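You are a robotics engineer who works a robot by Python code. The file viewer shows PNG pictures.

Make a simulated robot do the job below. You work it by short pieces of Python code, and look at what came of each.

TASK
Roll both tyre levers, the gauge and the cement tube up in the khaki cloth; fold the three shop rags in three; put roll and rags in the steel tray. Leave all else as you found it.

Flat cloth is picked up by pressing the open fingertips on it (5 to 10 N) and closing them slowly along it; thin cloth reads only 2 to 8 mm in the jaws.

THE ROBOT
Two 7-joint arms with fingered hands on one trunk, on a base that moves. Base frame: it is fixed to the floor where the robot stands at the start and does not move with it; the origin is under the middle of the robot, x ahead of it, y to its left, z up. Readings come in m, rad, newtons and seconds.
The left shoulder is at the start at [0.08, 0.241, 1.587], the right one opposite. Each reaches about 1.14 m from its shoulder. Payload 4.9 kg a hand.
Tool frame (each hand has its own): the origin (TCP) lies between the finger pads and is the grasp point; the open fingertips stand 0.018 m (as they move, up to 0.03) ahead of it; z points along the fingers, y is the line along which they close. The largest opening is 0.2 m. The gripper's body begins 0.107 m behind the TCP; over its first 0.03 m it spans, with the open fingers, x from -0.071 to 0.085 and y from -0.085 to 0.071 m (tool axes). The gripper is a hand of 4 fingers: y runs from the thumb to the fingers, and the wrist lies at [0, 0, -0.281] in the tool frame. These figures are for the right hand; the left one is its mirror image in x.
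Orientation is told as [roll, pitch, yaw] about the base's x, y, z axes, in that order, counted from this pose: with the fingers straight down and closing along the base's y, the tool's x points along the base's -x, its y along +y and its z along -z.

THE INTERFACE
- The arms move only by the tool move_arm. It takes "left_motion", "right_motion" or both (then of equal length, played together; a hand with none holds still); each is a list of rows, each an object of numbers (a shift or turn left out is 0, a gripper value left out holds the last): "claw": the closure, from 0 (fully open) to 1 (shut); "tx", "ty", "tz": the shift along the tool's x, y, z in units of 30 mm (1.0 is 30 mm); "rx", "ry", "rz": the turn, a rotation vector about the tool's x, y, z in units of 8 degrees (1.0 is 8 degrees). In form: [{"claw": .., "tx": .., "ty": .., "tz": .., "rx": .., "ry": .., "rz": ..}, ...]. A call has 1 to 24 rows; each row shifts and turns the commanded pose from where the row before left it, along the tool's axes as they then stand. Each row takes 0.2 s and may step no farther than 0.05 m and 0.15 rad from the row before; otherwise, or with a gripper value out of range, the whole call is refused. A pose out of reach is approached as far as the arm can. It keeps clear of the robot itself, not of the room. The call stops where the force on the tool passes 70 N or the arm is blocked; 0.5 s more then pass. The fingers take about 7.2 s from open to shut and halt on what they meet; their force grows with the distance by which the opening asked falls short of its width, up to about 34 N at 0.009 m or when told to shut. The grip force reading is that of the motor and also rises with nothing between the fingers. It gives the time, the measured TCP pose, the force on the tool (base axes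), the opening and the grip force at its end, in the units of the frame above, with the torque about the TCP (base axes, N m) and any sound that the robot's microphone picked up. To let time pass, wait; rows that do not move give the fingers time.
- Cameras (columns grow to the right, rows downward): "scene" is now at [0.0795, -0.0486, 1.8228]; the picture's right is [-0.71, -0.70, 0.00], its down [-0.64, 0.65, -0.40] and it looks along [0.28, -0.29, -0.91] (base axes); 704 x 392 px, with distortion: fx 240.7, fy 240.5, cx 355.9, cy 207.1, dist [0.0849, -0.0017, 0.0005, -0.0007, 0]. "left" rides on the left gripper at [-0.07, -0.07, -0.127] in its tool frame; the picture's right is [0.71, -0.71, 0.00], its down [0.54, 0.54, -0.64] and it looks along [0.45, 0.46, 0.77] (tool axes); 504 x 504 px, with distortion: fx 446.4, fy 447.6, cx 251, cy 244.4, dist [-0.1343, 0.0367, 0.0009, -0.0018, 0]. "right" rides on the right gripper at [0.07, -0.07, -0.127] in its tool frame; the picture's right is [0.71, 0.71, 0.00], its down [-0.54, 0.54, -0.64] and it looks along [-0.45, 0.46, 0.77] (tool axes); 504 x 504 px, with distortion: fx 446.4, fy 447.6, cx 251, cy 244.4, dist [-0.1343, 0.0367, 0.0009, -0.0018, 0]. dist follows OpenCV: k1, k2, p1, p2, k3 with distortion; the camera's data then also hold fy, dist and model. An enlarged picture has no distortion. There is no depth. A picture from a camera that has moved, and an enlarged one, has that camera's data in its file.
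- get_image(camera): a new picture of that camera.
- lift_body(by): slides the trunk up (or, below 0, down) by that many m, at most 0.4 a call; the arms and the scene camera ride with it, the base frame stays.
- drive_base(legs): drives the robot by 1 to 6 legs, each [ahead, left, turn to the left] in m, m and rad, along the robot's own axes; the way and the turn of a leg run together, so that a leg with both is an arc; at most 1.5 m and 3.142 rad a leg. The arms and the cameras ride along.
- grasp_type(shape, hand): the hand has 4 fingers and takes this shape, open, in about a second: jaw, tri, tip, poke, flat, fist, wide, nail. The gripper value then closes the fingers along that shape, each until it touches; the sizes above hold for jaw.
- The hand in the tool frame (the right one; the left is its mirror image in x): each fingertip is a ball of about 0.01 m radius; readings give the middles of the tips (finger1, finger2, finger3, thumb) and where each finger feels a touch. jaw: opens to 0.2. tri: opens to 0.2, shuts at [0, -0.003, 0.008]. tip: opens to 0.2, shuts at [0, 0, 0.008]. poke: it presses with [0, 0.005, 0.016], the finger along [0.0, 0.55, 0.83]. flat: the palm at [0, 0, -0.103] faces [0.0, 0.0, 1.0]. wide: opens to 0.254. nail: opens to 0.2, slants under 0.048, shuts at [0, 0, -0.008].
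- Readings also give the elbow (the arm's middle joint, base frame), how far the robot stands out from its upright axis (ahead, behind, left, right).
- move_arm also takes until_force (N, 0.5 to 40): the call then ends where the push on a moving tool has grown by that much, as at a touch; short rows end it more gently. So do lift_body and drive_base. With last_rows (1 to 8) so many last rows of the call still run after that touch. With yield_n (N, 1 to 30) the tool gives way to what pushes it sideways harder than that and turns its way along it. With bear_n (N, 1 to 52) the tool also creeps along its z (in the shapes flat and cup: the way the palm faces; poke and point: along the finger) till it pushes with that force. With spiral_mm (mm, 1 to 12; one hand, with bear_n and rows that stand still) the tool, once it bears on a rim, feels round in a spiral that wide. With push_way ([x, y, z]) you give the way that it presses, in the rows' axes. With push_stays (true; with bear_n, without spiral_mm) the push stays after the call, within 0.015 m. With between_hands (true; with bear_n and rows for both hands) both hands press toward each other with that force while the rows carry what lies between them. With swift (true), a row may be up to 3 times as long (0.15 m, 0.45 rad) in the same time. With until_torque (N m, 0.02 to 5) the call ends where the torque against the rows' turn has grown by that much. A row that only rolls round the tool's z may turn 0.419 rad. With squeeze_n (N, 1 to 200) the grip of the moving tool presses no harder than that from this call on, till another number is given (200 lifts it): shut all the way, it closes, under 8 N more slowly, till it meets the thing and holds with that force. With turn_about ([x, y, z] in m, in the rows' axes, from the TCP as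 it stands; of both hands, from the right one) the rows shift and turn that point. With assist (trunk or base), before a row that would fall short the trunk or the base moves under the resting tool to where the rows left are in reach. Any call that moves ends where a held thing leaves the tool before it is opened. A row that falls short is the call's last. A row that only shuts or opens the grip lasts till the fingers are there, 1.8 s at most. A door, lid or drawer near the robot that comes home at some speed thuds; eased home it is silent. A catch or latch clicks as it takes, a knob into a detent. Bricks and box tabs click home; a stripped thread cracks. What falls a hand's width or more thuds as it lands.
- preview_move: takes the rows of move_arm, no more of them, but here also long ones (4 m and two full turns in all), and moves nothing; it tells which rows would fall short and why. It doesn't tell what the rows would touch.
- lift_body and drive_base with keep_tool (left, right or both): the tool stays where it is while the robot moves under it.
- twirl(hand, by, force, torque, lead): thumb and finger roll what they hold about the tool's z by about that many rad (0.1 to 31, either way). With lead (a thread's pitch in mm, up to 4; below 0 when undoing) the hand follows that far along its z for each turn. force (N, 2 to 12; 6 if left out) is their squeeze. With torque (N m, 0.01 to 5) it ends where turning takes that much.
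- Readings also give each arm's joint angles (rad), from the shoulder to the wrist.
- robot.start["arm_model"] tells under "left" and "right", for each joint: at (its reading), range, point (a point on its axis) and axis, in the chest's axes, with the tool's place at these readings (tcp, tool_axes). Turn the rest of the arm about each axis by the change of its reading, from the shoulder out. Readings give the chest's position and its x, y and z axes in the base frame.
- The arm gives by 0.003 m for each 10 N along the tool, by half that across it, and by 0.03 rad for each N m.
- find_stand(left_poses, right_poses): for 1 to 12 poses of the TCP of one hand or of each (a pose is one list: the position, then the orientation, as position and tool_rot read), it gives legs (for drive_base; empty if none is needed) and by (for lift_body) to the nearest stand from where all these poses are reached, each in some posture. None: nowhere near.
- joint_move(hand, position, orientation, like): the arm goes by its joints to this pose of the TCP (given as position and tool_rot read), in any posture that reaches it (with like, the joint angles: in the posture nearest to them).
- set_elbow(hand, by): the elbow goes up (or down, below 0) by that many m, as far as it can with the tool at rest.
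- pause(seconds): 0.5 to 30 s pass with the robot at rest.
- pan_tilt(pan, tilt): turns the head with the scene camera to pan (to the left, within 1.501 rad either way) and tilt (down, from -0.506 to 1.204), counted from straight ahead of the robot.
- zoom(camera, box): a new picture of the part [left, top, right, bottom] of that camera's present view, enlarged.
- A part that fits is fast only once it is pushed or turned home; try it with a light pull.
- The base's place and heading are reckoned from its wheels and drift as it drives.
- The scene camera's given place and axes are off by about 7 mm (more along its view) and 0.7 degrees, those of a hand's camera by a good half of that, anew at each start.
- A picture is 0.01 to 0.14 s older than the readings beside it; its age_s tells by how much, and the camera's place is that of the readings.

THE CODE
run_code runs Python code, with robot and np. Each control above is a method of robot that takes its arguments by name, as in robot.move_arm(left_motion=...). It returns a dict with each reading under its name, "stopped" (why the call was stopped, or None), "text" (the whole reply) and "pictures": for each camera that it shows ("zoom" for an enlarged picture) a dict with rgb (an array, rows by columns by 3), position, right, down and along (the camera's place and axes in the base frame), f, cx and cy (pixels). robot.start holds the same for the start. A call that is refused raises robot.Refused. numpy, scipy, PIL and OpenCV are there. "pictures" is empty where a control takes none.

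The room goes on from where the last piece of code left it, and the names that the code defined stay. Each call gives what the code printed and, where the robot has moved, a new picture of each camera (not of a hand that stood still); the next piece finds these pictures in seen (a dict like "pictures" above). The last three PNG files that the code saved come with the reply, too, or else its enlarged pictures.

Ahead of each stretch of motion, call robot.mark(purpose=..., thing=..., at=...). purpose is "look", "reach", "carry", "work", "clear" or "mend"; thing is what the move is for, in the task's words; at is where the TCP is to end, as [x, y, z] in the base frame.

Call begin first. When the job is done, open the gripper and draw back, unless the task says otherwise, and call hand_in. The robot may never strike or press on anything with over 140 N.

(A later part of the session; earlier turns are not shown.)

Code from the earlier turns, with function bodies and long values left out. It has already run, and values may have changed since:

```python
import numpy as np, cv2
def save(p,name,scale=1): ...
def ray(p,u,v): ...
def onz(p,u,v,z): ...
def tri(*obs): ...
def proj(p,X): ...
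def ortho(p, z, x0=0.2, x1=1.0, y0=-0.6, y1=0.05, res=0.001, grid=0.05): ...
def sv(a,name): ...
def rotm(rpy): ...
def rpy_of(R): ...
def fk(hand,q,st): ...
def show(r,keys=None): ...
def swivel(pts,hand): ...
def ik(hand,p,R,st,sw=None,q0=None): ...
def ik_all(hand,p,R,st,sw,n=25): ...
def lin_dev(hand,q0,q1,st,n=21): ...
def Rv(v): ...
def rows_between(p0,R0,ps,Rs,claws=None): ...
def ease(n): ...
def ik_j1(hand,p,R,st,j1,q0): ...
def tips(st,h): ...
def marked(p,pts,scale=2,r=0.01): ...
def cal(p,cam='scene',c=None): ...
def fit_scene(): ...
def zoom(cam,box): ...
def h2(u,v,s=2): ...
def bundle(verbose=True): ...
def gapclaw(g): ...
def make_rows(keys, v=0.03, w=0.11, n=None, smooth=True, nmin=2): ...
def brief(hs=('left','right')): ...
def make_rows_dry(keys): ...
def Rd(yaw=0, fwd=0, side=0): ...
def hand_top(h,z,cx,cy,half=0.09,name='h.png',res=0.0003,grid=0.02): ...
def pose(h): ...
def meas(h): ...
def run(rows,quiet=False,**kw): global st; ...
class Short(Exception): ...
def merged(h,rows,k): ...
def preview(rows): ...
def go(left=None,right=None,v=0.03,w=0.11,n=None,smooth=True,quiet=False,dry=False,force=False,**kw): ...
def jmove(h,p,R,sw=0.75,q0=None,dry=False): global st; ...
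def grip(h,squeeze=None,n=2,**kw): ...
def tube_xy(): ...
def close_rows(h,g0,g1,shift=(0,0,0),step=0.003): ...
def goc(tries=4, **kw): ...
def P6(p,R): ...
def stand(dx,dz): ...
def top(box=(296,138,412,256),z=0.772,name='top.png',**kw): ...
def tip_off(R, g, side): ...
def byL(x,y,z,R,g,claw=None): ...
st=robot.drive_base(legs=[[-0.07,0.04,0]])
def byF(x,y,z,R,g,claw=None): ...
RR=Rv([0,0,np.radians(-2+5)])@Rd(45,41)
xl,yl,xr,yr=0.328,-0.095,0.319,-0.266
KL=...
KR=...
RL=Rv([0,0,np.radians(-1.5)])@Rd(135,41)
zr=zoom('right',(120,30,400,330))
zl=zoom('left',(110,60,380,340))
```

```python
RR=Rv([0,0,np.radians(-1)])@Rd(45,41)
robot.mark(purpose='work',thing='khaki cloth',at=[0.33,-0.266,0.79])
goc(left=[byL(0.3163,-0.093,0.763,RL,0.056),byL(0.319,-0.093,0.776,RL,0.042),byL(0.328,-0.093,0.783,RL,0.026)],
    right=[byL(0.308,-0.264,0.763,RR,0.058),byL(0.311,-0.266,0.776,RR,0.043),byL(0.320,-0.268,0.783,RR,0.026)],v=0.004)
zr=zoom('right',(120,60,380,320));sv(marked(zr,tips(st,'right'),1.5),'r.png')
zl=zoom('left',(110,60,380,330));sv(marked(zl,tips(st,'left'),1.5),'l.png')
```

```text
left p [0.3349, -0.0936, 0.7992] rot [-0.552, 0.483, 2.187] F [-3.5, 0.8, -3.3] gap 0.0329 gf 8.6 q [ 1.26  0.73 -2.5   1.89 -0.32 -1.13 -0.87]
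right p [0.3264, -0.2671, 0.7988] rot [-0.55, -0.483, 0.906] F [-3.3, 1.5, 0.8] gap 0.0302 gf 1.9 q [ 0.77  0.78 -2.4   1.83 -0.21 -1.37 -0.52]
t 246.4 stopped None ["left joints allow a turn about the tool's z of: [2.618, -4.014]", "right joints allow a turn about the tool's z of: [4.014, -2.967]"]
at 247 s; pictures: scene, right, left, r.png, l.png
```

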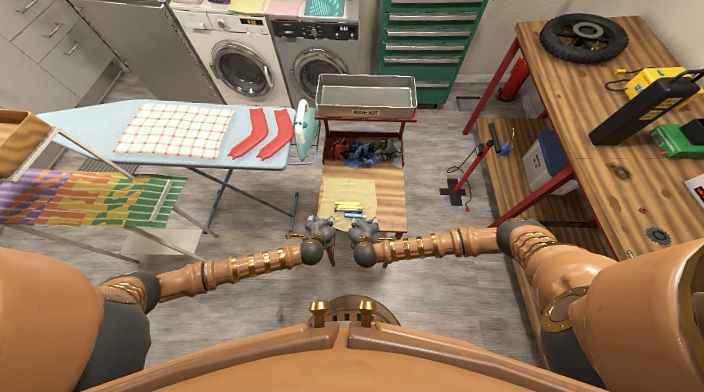

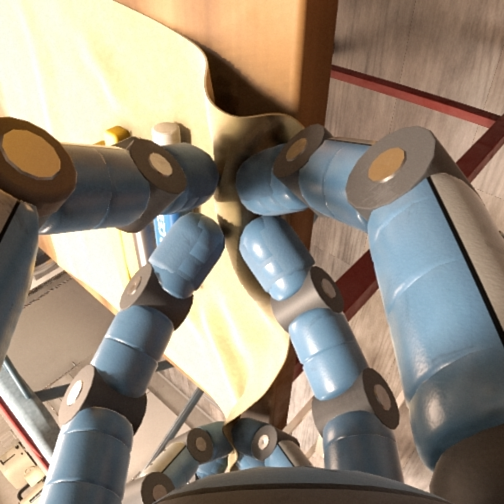

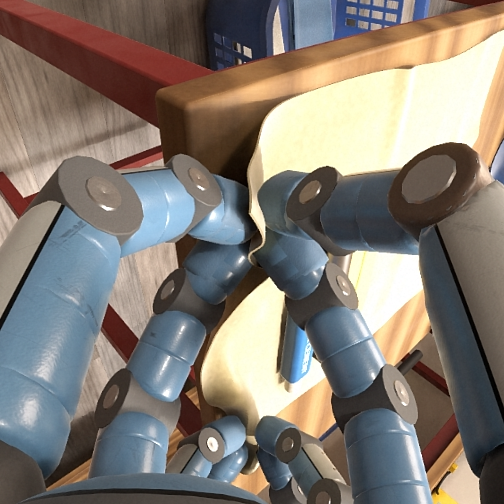

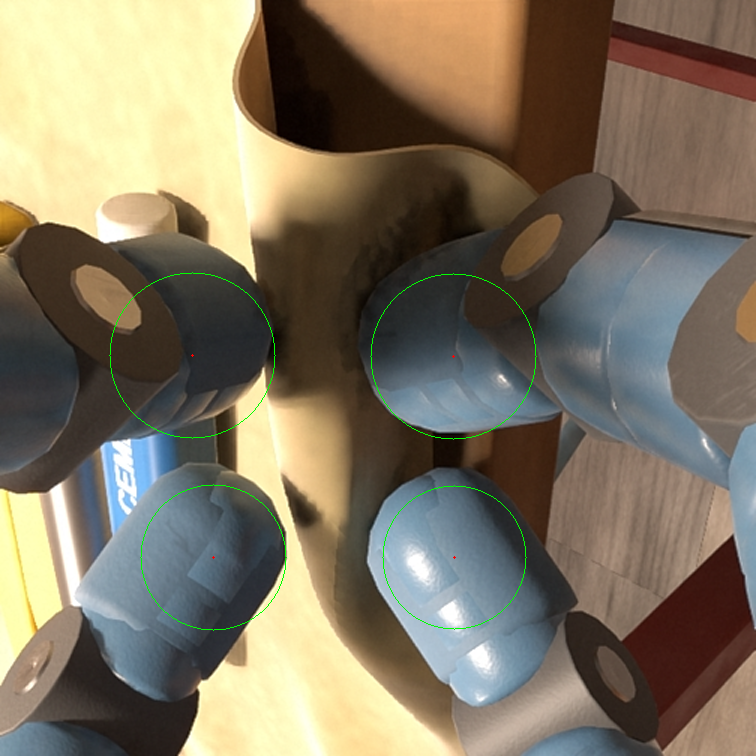

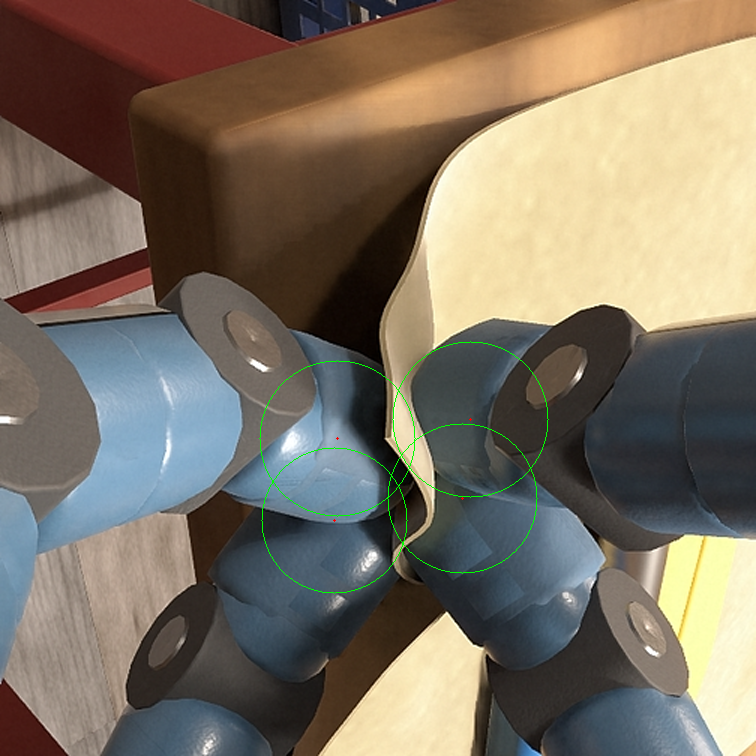

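```python
robot.mark(purpose='mend',thing='khaki cloth',at=[0.30,-0.255,0.775])
grip('left',10);print(st['left_fingertips'])
pl,_=pose('left')
go(left=[(pl+[0,0,0.006],None),(pl+[-0.003,0,0.015],None)],right=[byL(0.298,-0.262,0.785,RR,0.04),byL(0.283,-0.258,0.77,RR,0.058)],v=0.005)
zr=zoom('right',(120,60,380,500));sv(marked(zr,tips(st,'right'),1.8),'r.png')
zl=zoom('left',(110,60,380,500));sv(marked(zl,tips(st,'left'),1.8),'l.png')
```

```text
left p [0.3347, -0.0936, 0.7995] rot [-0.552, 0.485, 2.187] F [-3.6, 0.1, -3.6] gap 0.0226 gf 9.8 q [ 1.26  0.73 -2.5   1.89 -0.32 -1.13 -0.87]
t 248.3 stopped None ['left_mean force: [-3.35, 0.28, -3.5]', 'right_mean force: [-3.43, 1.37, 0.91]', "left joints allow a turn about the tool's z of: [2.618, -4.014]"]
[[-0.0108, -0.0009, 0.0018], [-0.0014, 0.0121, 0.0041], [0.0096, -0.0021, 0.0029], [-0.0006, -0.0164, 0.0055]]
left p [0.3315, -0.0941, 0.8142] rot [-0.552, 0.483, 2.187] F [-1.9, 0.9, -3.4] gap 0.0221 gf 9.4 q [ 1.28  0.74 -2.5   1.93 -0.32 -1.15 -0.89]
right p [0.2984, -0.257, 0.7932] rot [-0.55, -0.485, 0.906] F [0.9, 2.3, 2.6] gap 0.0602 gf 0.0 q [ 0.76  0.75 -2.43  1.83 -0.24 -1.4  -0.49]
t 250.8 stopped None ["left joints allow a turn about the tool's z of: [2.618, -4.189]", "right joints allow a turn about the tool's z of: [3.84, -2.967]"]
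at 252 s; pictures: scene, right, left, r.png, l.png
```

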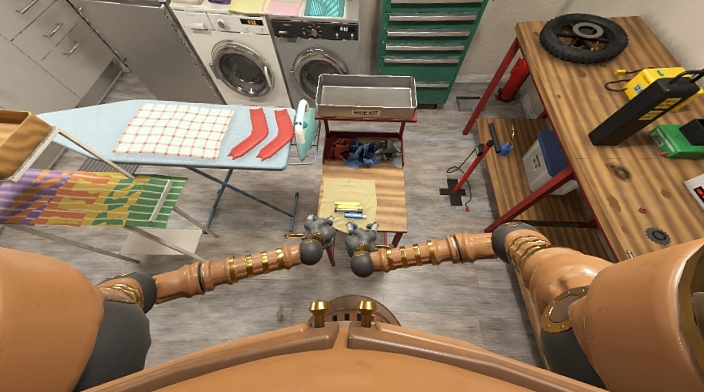

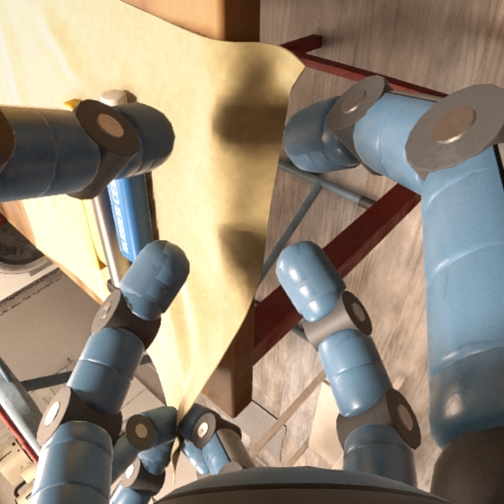

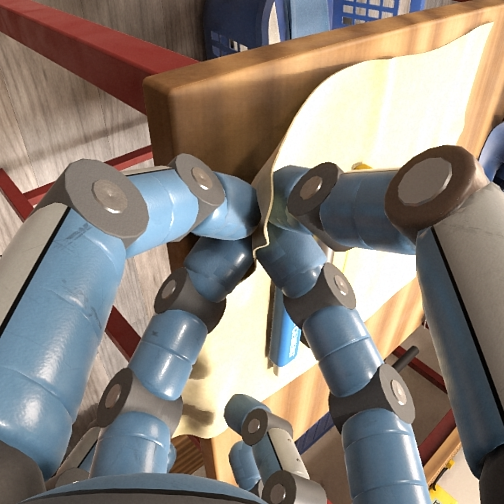

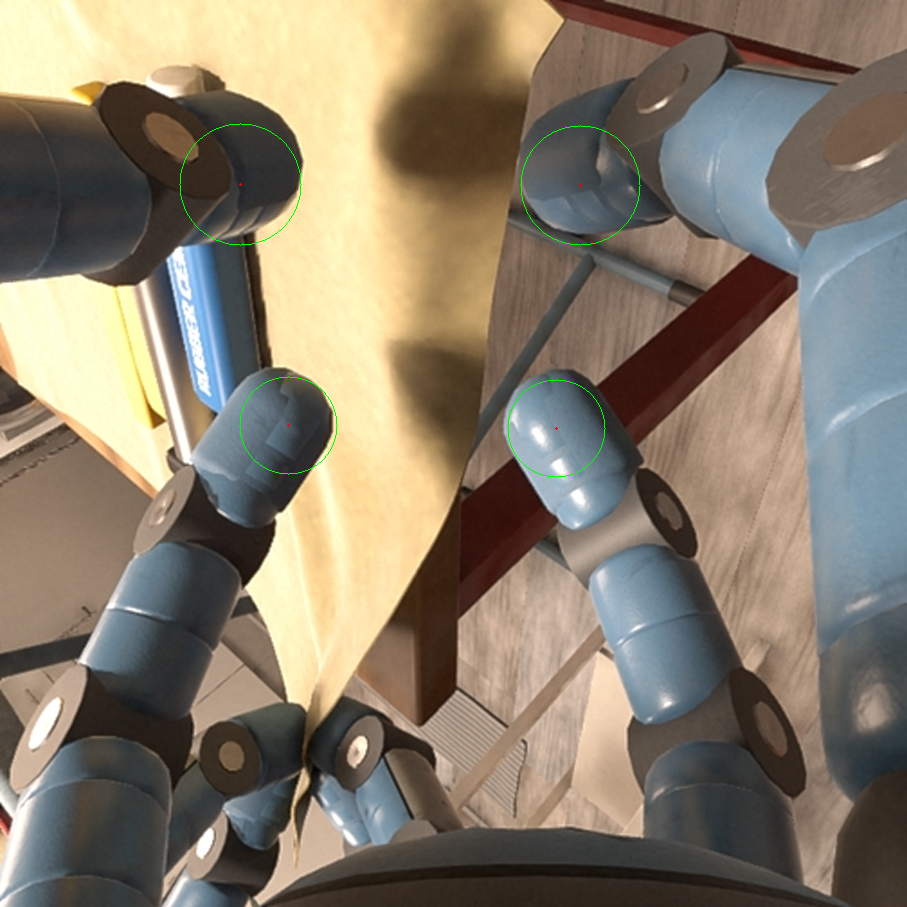

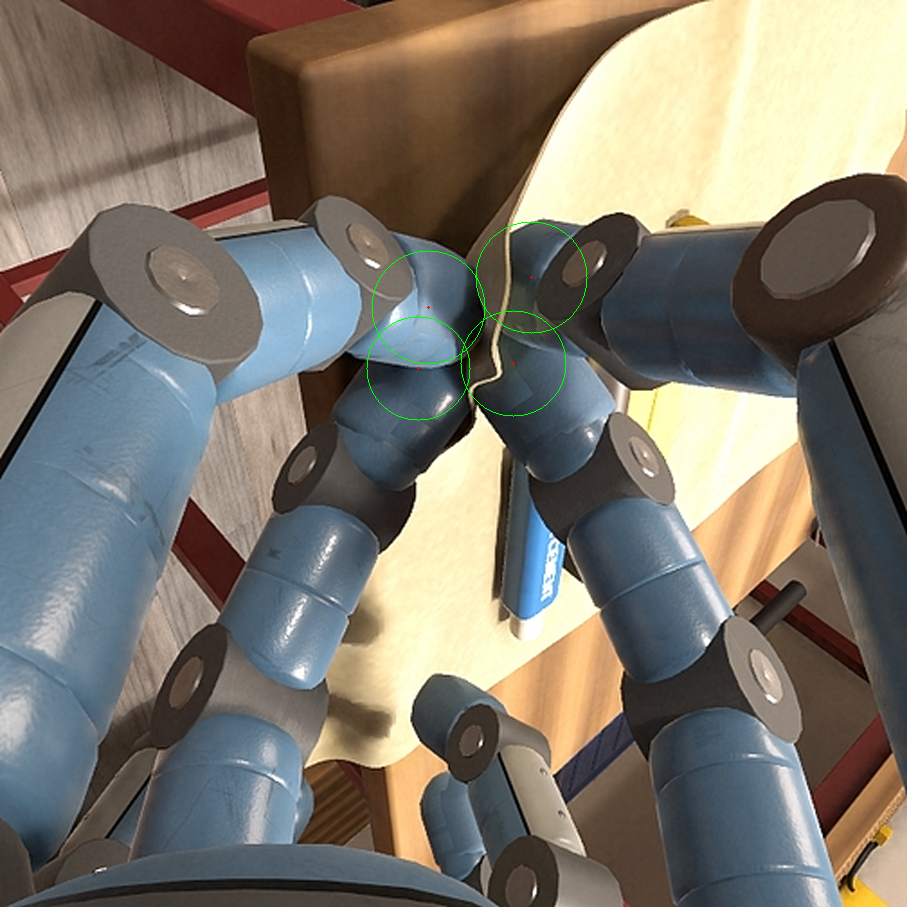

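```python
RR=Rv([0,0,np.radians(-1.5)])@Rd(45,47)
pl,Rl=pose('left')
go(left=[(pl+[-0.003,0,0.004],Rv([0,0,np.radians(-5)])@Rl),(pl+[-0.005,0,0.006],None),(pl+[-0.005,0,0.006],None)],right=[byL(0.283,-0.256,0.75,RR,0.07),byL(0.288,-0.254,0.737,RR,0.07),byL(0.3085,-0.254,0.738,RR,0.07)],v=0.006)
print(tips(st,'right'))
zr=zoom('right',(150,40,400,330));sv(marked(zr,tips(st,'right'),1.8),'r.png')
```

```text
left p [0.327, -0.0935, 0.8199] rot [-0.55, 0.484, 2.103] F [-2.9, 0.2, -3.5] gap 0.0221 gf 10.6 q [ 1.26  0.79 -2.52  1.96 -0.3  -1.1  -0.91]
right p [0.3233, -0.2527, 0.7664] rot [-0.646, -0.543, 0.946] F [-2.0, 1.9, 1.5] gap 0.071 gf 0.0 q [ 0.71  0.7  -2.42  1.69 -0.36 -1.36 -0.42]
t 256.0 stopped None ["left joints allow a turn about the tool's z of: [2.443, -4.189]", "right joints allow a turn about the tool's z of: [3.84, -2.967]"]
[[ 0.3065 -0.2836  0.738 ]
 [ 0.3084 -0.2208  0.7382]
 [ 0.3514 -0.2223  0.7838]
 [ 0.3495 -0.2843  0.7836]]
at 256 s; pictures: scene, right, left, r.png
```

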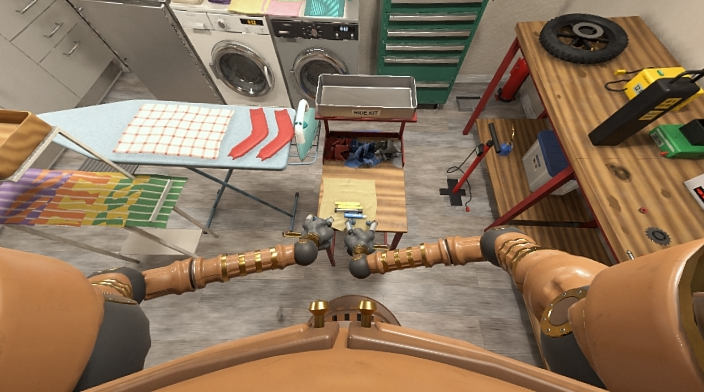

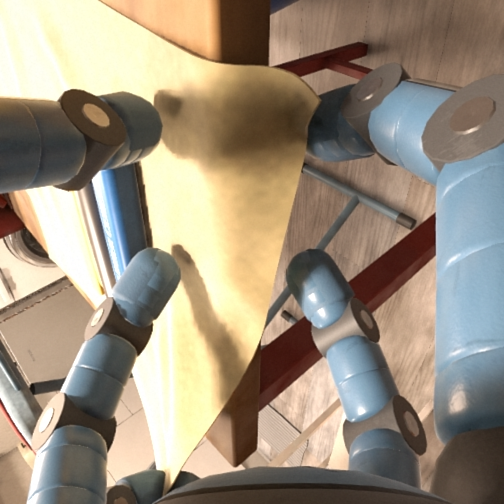

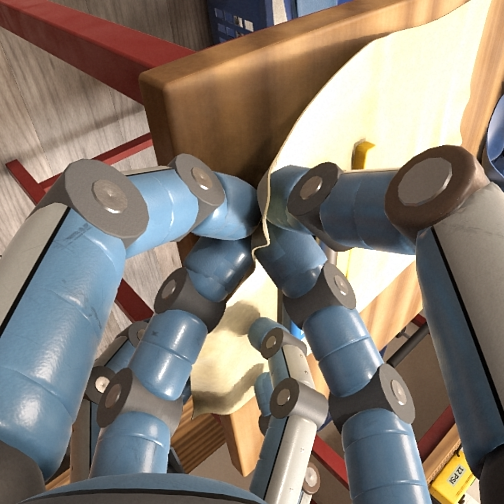

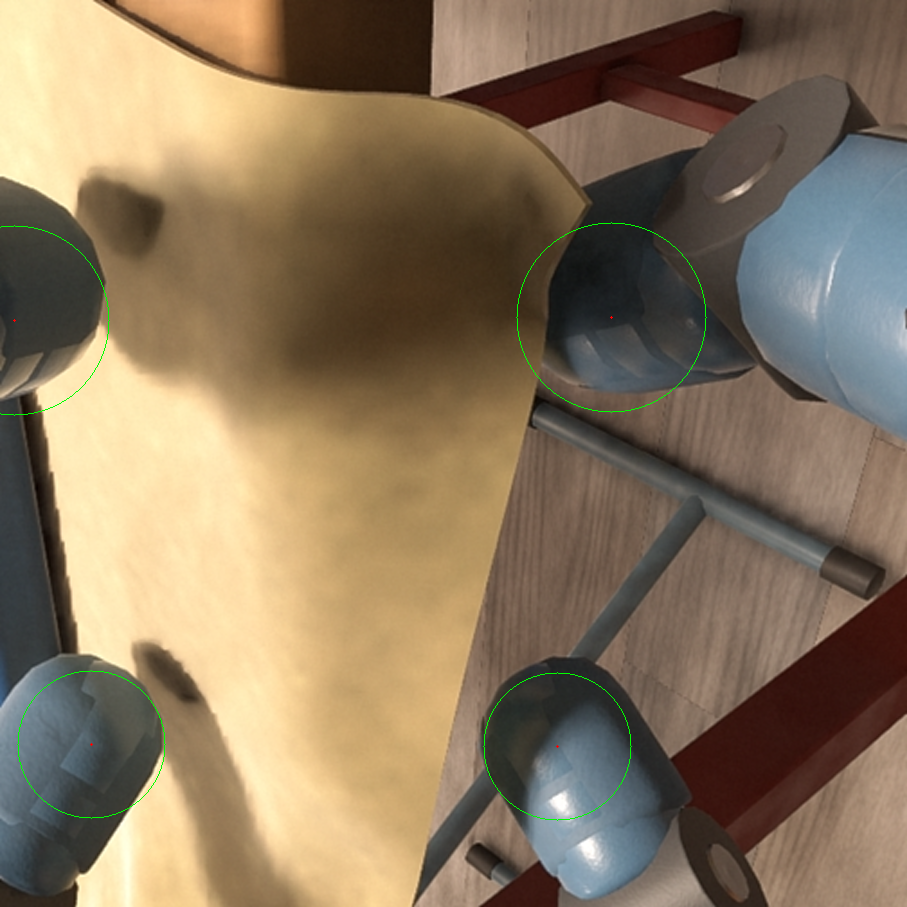

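```python
goc(right=[byL(0.3075,-0.254,0.744,RR,0.07),byL(0.304,-0.256,0.753,RR,0.066),byL(0.304,-0.258,0.763,RR,0.058),byL(0.308,-0.26,0.774,RR,0.048)],v=0.004)
zr=zoom('right',(150,40,400,330));sv(marked(zr,tips(st,'right'),1.8),'r.png')
```

```text
right p [0.3186, -0.2599, 0.7963] rot [-0.646, -0.544, 0.946] F [0.1, 3.4, 0.6] gap 0.0506 gf 0.1 q [ 0.74  0.74 -2.44  1.78 -0.34 -1.42 -0.44]
t 258.5 stopped None ["right joints allow a turn about the tool's z of: [3.84, -2.967]"]
at 259 s; pictures: scene, right, r.png
```

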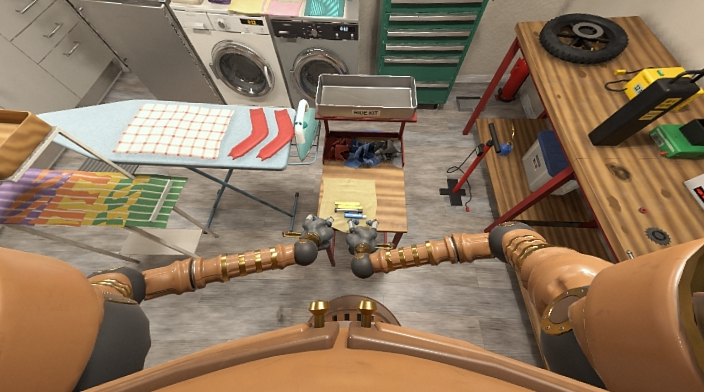

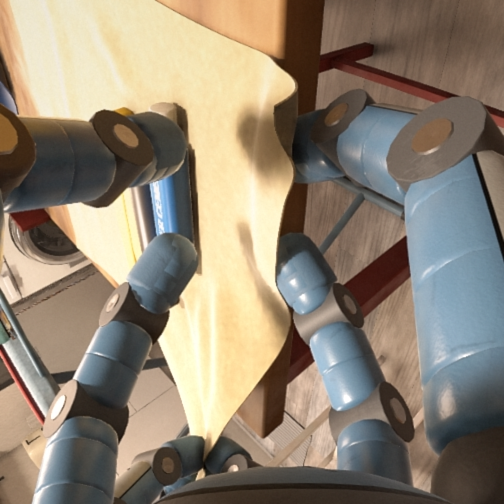

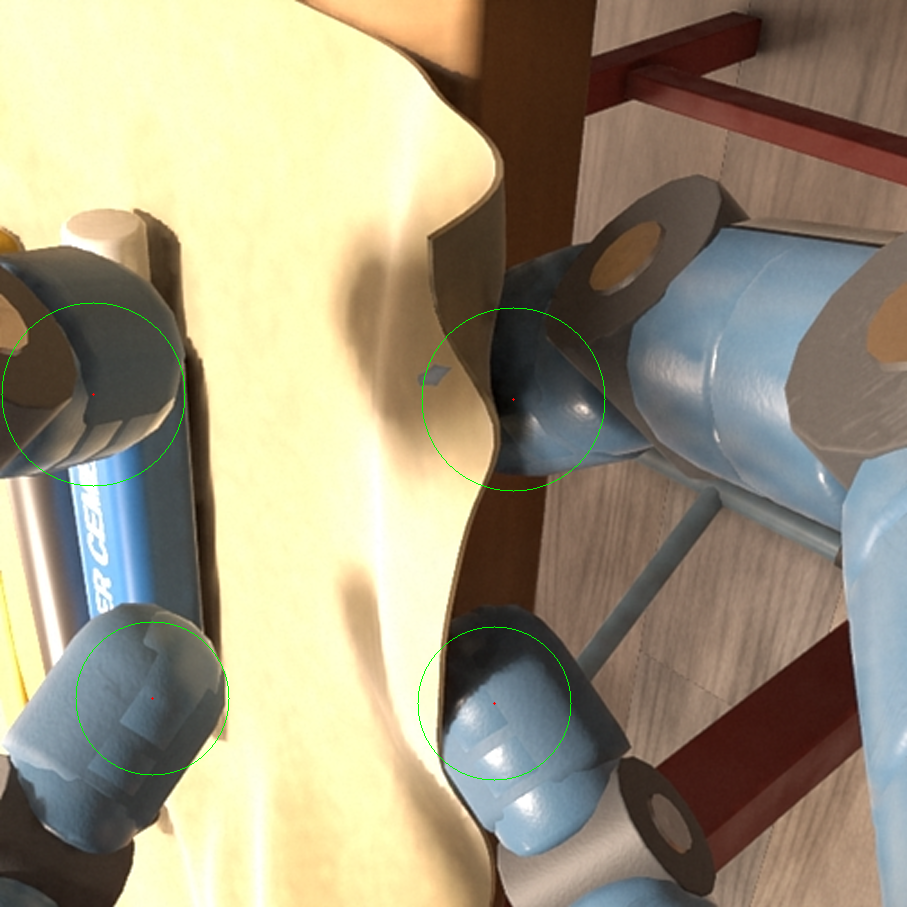

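```python
goc(right=[byL(0.311,-0.261,0.779,RR,0.036),byL(0.314,-0.262,0.783,RR,0.022)],v=0.003,squeeze_n=10,quiet=True)
grip('right',10,n=3);print(st['right_fingertips'])
zr=zoom('right',(130,80,380,330));sv(marked(zr,tips(st,'right'),1.8),'r.png')
T0=top(box=(300,130,420,245),x1=0.65)
```

```text
right p [0.319, -0.2619, 0.7985] rot [-0.646, -0.544, 0.946] F [-0.6, 2.6, 0.7] gap 0.0 gf 7.1 q [ 0.76  0.74 -2.44  1.79 -0.35 -1.42 -0.45]
t 263.2 stopped None ['left_mean force: [-2.9, 0.0, -3.69]', 'right_mean force: [-0.57, 2.55, 0.73]', "right joints allow a turn about the tool's z of: [3.84, -2.967]"]
[[0.0114, 0.0001, 0.0123], [-0.0003, 0.0105, 0.0129], [-0.0111, -0.0023, 0.0127], [0.0, -0.0113, 0.0103]]
at 263 s; pictures: scene, right, r.png, top.png
```

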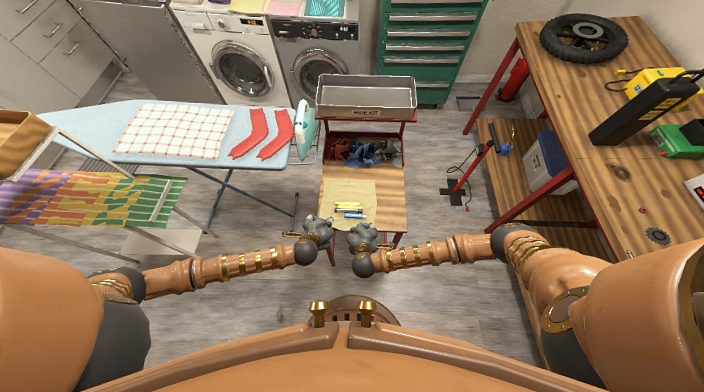

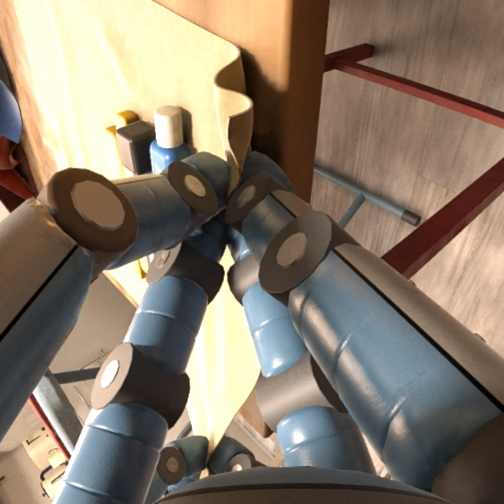

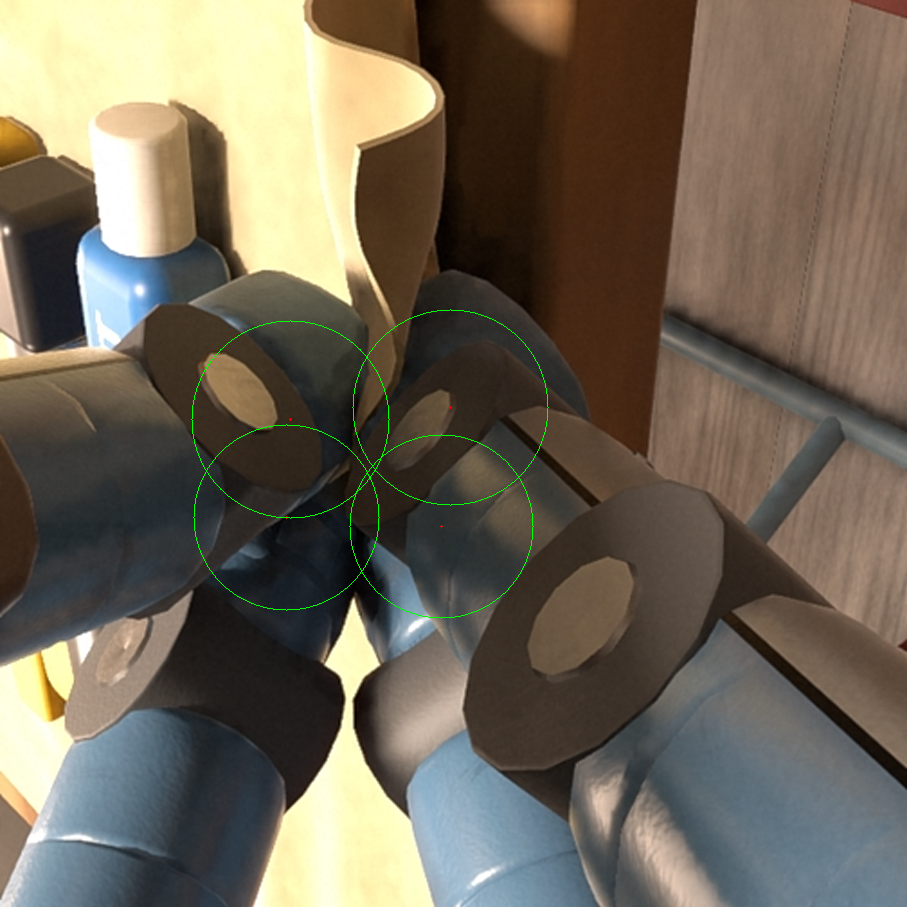

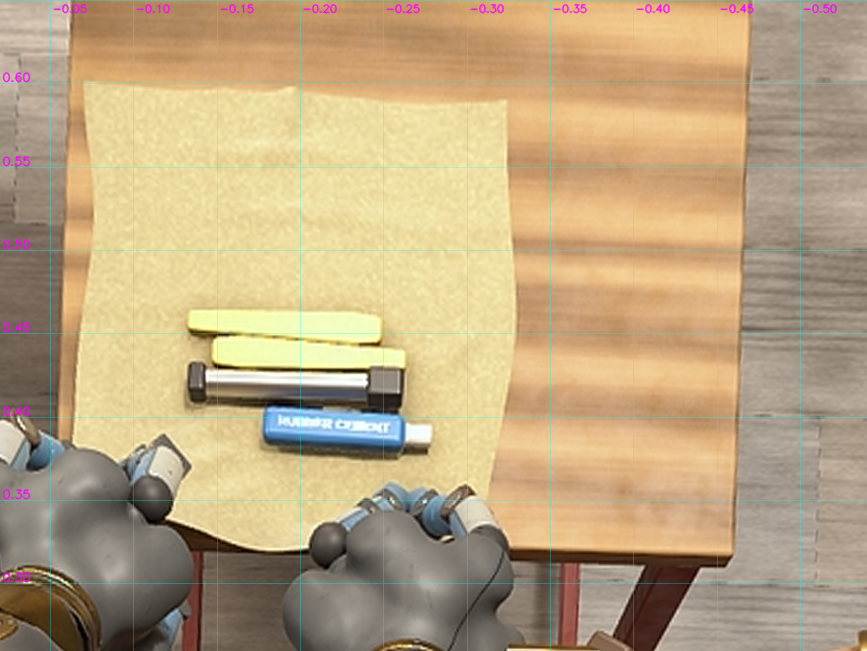

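```python
def byP(p,R,d=0.01,claw=None): return (np.array(p,float)-R[:,2]*d,R,claw)
def RLf(f,y=-3): return Rv([0,0,np.radians(y)])@Rd(135,f)
def RRf(f,y=-1): return Rv([0,0,np.radians(y)])@Rd(45,f)
robot.mark(purpose='work',thing='khaki cloth',at=[0.455,-0.266,0.812])
arcL=[(0.342,0.822,33),(0.372,0.838,18),(0.405,0.838,3)]
arcR=[(0.333,0.818,35),(0.368,0.842,18),(0.403,0.843,3)]
go(left=[byP([x,-0.092,z],RLf(f),0.004) for x,z,f in arcL],right=[byP([x,-0.264,z],RRf(f),0.012) for x,z,f in arcR],v=0.008,w=0.06)
```

```text
left p [0.4044, -0.0927, 0.8417] rot [-0.038, 0.044, 2.302] F [-2.2, 0.3, -2.9] gap 0.0221 gf 10.1 q [ 0.85  0.84 -1.87  1.7   0.75 -1.4  -1.39]
right p [0.4028, -0.2645, 0.8547] rot [-0.035, -0.035, 0.77] F [-1.0, 0.4, 0.3] gap 0.0 gf 10.1 q [ 0.61  0.93 -1.87  1.66  0.84 -1.36 -1.11]
t 267.1 stopped None ["left joints allow a turn about the tool's z of: [2.094, -5.061]", "right joints allow a turn about the tool's z of: [4.887, -2.269]"]
at 267 s; pictures: scene, right, left
```

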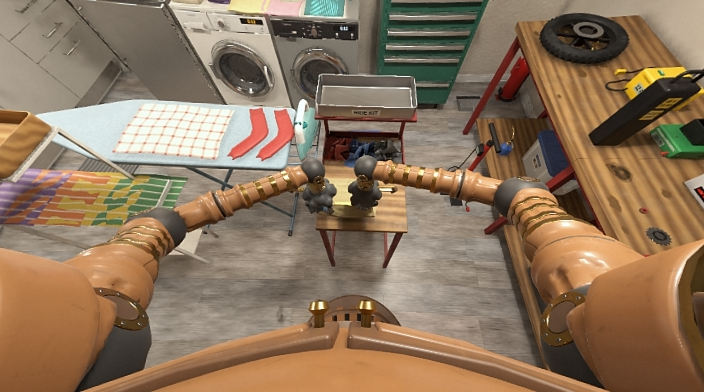

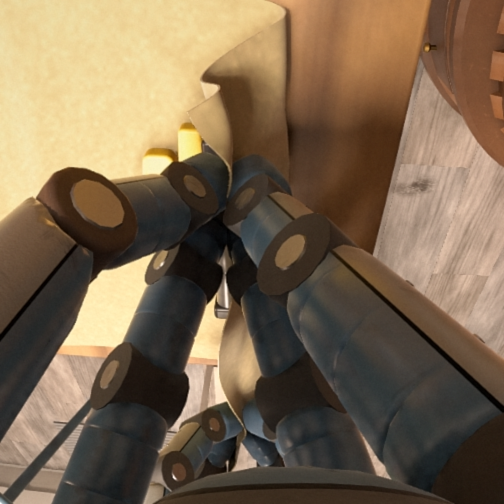

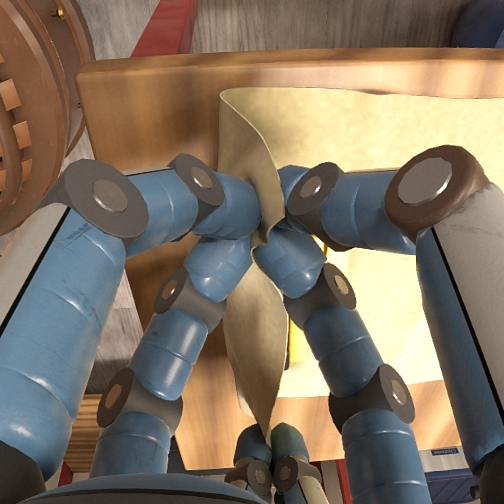

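```python
arcL=[(0.435,0.826,-9),(0.457,0.802,-20)]
arcR=[(0.435,0.831,-9),(0.456,0.808,-20)]
go(left=[byP([x,-0.090,z],RLf(f),0.004) for x,z,f in arcL],right=[byP([x,-0.267,z],RRf(f),0.012) for x,z,f in arcR],v=0.007,w=0.06)
T0=top(box=(300,130,420,245),x1=0.65)
```

```text
left p [0.4583, -0.0905, 0.8059] rot [0.246, -0.239, 2.272] F [-1.8, -0.9, -3.1] gap 0.0221 gf 10.8 q [ 0.42  0.89 -1.58  1.02  1.17 -1.5  -1.75]
right p [0.4604, -0.2676, 0.8189] rot [0.255, 0.239, 0.799] F [-0.8, 1.3, 2.0] gap 0.0 gf 10.0 q [ 0.28  0.94 -1.6   0.97  1.3  -1.44 -1.6 ]
t 272.4 stopped None ["left joints allow a turn about the tool's z of: [1.222, -5.061]", "right joints allow a turn about the tool's z of: [4.712, -1.396]"]
at 272 s; pictures: scene, right, left, top.png
```

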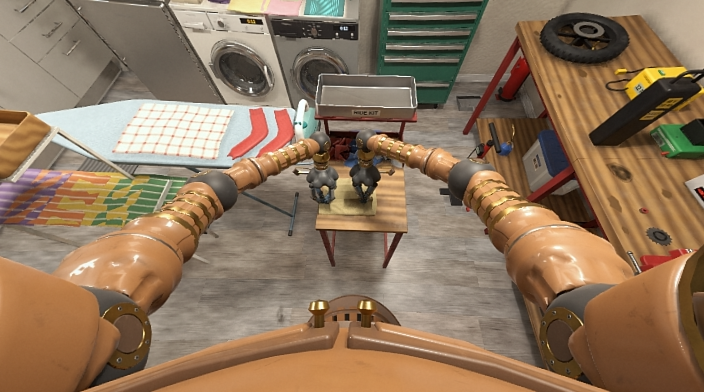

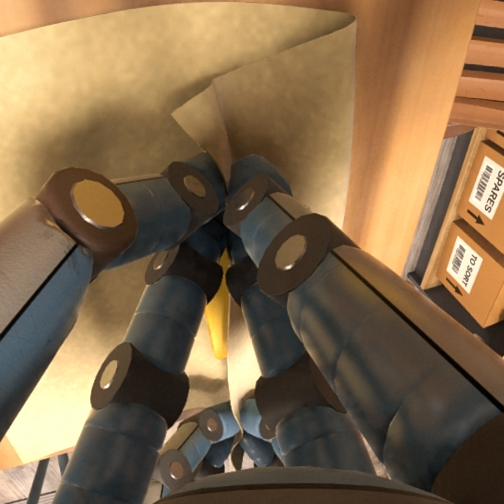

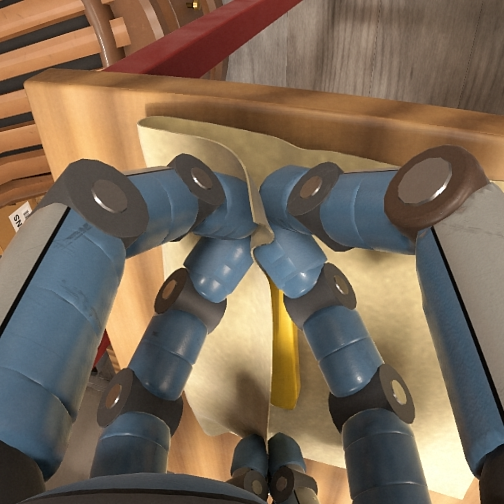

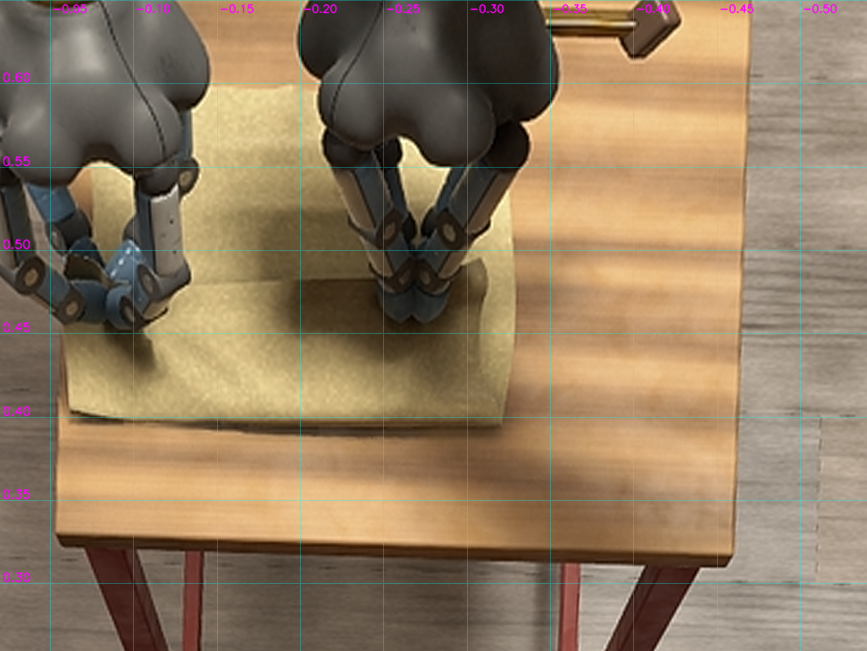

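```python
go(left=[byP([0.468,-0.090,0.792],RLf(-22),0.004)],right=[byP([0.468,-0.267,0.797],RRf(-22),0.012)],v=0.004)
robot.mark(purpose='clear',thing='khaki cloth',at=[0.50,-0.28,0.87])
pl,Rl=pose('left');pr,Rr=pose('right')
run({'left':[dict(claw=gapclaw(0.03))]*2,'right':[dict(claw=gapclaw(0.025))]*2},quiet=True)
go(left=[(pl+[0.012,0,0.018],None,gapclaw(0.04)),(pl+[0.02,0.02,0.07],RLf(-10))],right=[(pr+[0.012,0,0.018],None,gapclaw(0.04)),(pr+[0.02,-0.04,0.07],RRf(-10))],v=0.012)
T0=top(box=(300,130,420,245),x1=0.7)
```

```text
left p [0.4688, -0.0904, 0.7956] rot [0.278, -0.267, 2.265] F [-1.5, 0.3, -3.3] gap 0.0221 gf 9.8 q [ 0.33  0.9  -1.54  0.86  1.21 -1.5  -1.83]
right p [0.4729, -0.2674, 0.8079] rot [0.279, 0.262, 0.805] F [-0.6, 0.7, 0.3] gap 0.0 gf 10.1 q [ 0.19  0.95 -1.56  0.8   1.34 -1.44 -1.69]
t 274.5 stopped None ["left joints allow a turn about the tool's z of: [1.047, -4.887]", "right joints allow a turn about the tool's z of: [4.712, -1.222]"]
left p [0.4886, -0.0705, 0.866] rot [0.124, -0.12, 2.297] F [-1.8, -0.2, -2.9] gap 0.0382 gf 0.1 q [ 0.58  0.94 -1.62  1.29  1.08 -1.5  -1.64]
right p [0.4921, -0.3078, 0.8778] rot [0.128, 0.122, 0.775] F [-1.0, 0.9, -0.7] gap 0.0398 gf 0.0 q [ 0.47  1.01 -1.67  1.27  1.18 -1.44 -1.47]
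t 278.1 stopped None ["left joints allow a turn about the tool's z of: [1.396, -5.061]", "right joints allow a turn about the tool's z of: [4.887, -1.571]"]
at 278 s; pictures: scene, right, left, top.png
```

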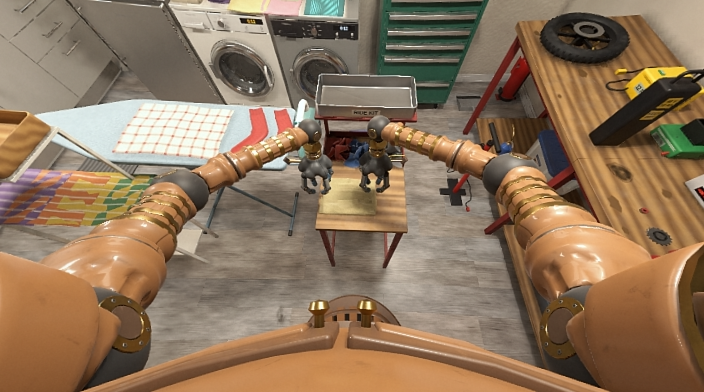

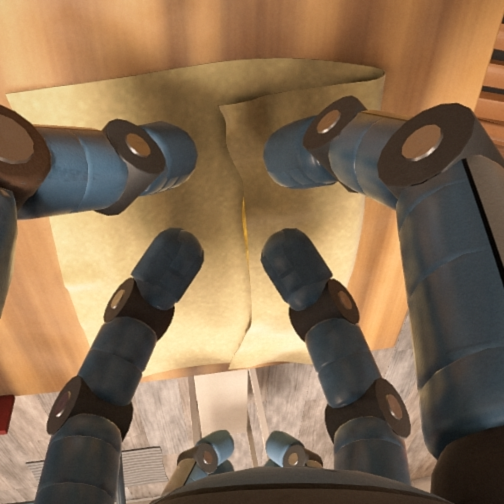

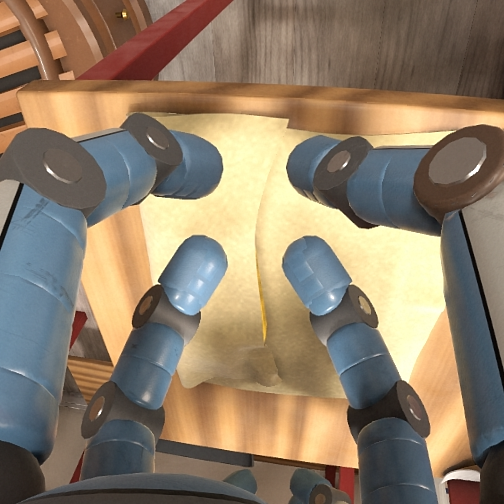

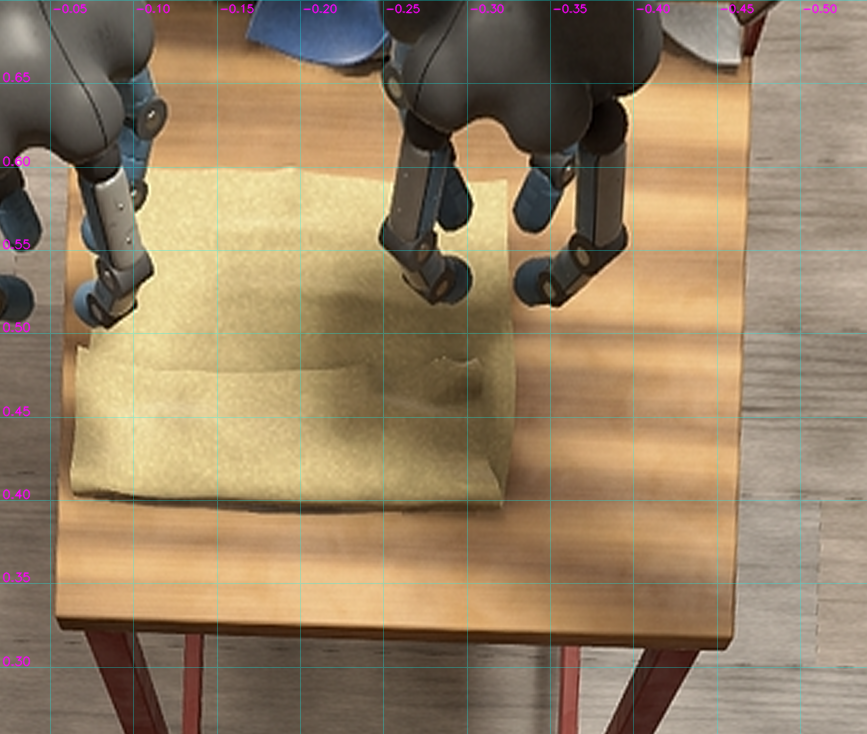

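```python
robot.mark(purpose='reach',thing='khaki cloth',at=[0.455,-0.195,0.79])
go(left=[([0.44,0.02,0.87],Rd(135,5)),([0.36,0.07,0.86],Rd(135,15),gapclaw(0.066))],right=[([0.47,-0.26,0.865],Rd(70,-3),0.45),([0.455,-0.197,0.835],Rd(88),gapclaw(0.181))],v=0.02)
go(right=[([0.455,-0.195,0.796],Rd(88,-0.4))],v=0.01)
print(tips(st,'right'))
T0=top(box=(300,130,420,245),x1=0.7)
```

```text
left p [0.3585, 0.0704, 0.8603] rot [-0.183, 0.185, 2.339] F [-2.0, -0.5, -4.9] gap 0.0636 gf 0.1 q [ 1.4   0.91 -2.14  1.98  0.53 -1.24 -1.48]
right p [0.4547, -0.1968, 0.835] rot [0.003, 0.0, 1.536] F [-0.4, -0.6, 1.3] gap 0.1764 gf 0.1 q [ 0.32  1.01 -1.81  1.33  1.05 -1.24 -1.93]
t 282.7 stopped None ["left joints allow a turn about the tool's z of: [2.269, -5.061]", "right joints allow a turn about the tool's z of: [5.411, -1.047]"]
right p [0.4546, -0.1952, 0.7956] rot [0.003, 0.0, 1.536] F [-0.1, 0.6, 1.6] gap 0.1817 gf 0.0 q [ 0.28  0.96 -1.81  1.23  1.03 -1.18 -1.97]
t 284.1 stopped None ["right joints allow a turn about the tool's z of: [5.411, -1.047]"]
[[ 0.4511 -0.2944  0.7868]
 [ 0.3545 -0.1917  0.7871]
 [ 0.458  -0.0949  0.7877]
 [ 0.5554 -0.1989  0.7876]]
at 284 s; pictures: scene, right, left, top.png
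```

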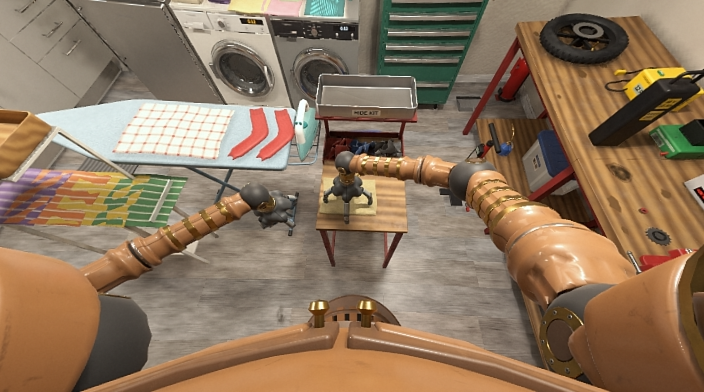

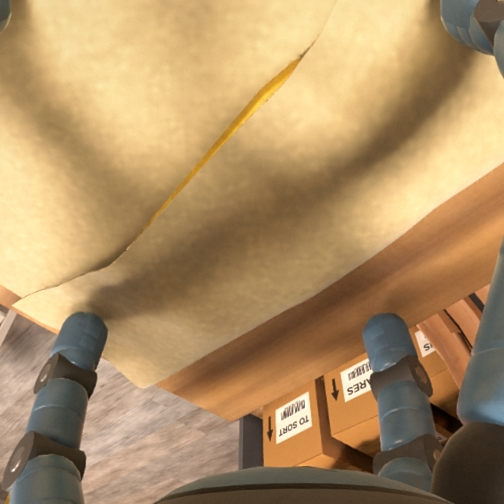

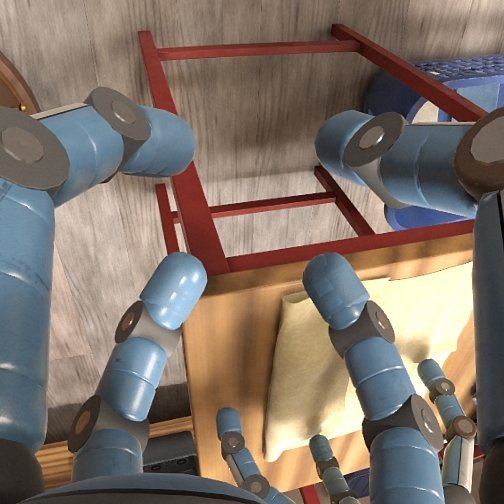

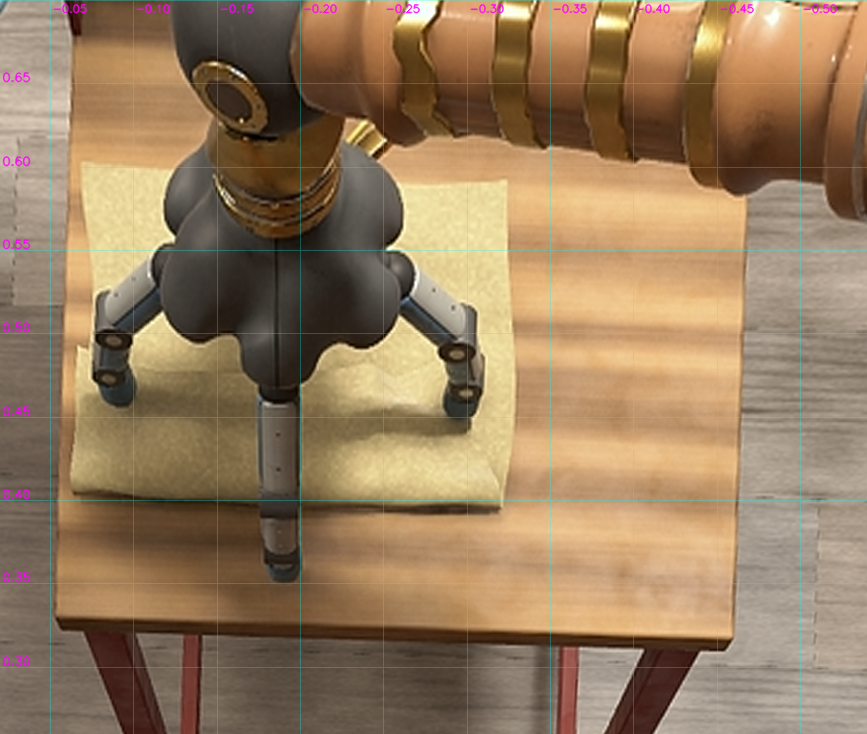

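```python
robot.mark(purpose='work',thing='khaki cloth',at=[0.475,-0.26,0.79])
go(right=[([0.455,-0.195,0.7915],Rd(88,-0.8))],v=0.003,quiet=True)
run({'right':[dict()]*5},bear_n=8);print(tips(st,'right'))
def slide(h,dp,dyaw,n,bear=8,quiet=False):
    p,R=pose(h);t=ease(n);p0=np.zeros(3)
    ps=[p+np.array([dp[0],dp[1],0])*a for a in t];Rs=[Rv([0,0,np.radians(dyaw)*a])@R for a in t]
    rows={h:rows_between(p,R,ps,Rs)};tx=preview(rows)
    if 'every row is in reach' not in tx: raise Short(tx)
    return run(rows,bear_n=bear,quiet=quiet)
slide('right',(0.02,-0.065),-40,14)
T0=top(box=(300,130,420,245),x1=0.7)
```

```text
right p [0.4561, -0.1951, 0.7881] rot [0.007, 0.002, 1.536] F [-0.6, -0.1, 8.1] gap 0.1814 gf 0.0 q [ 0.27  0.95 -1.8   1.2   1.04 -1.17 -1.99]
t 287.1 stopped None ['left_mean force: [-2.05, -0.54, -4.85]', 'right_mean force: [-0.88, 0.27, 4.83]', "right joints allow a turn about the tool's z of: [5.411, -1.047]"]
[[ 0.4527 -0.2954  0.7801]
 [ 0.356  -0.1916  0.78  ]
 [ 0.4592 -0.094   0.7803]
 [ 0.5561 -0.1995  0.7788]]
right p [0.4765, -0.2599, 0.788] rot [0.007, 0.0, 0.838] F [-1.2, 3.7, 9.6] gap 0.1805 gf 0.1 q [ 0.42  0.88 -1.72  1.22  0.94 -1.24 -1.44]
t 290.4 stopped None ["right joints allow a turn about the tool's z of: [4.887, -1.571]"]
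at 290 s; pictures: scene, right, top.png
```

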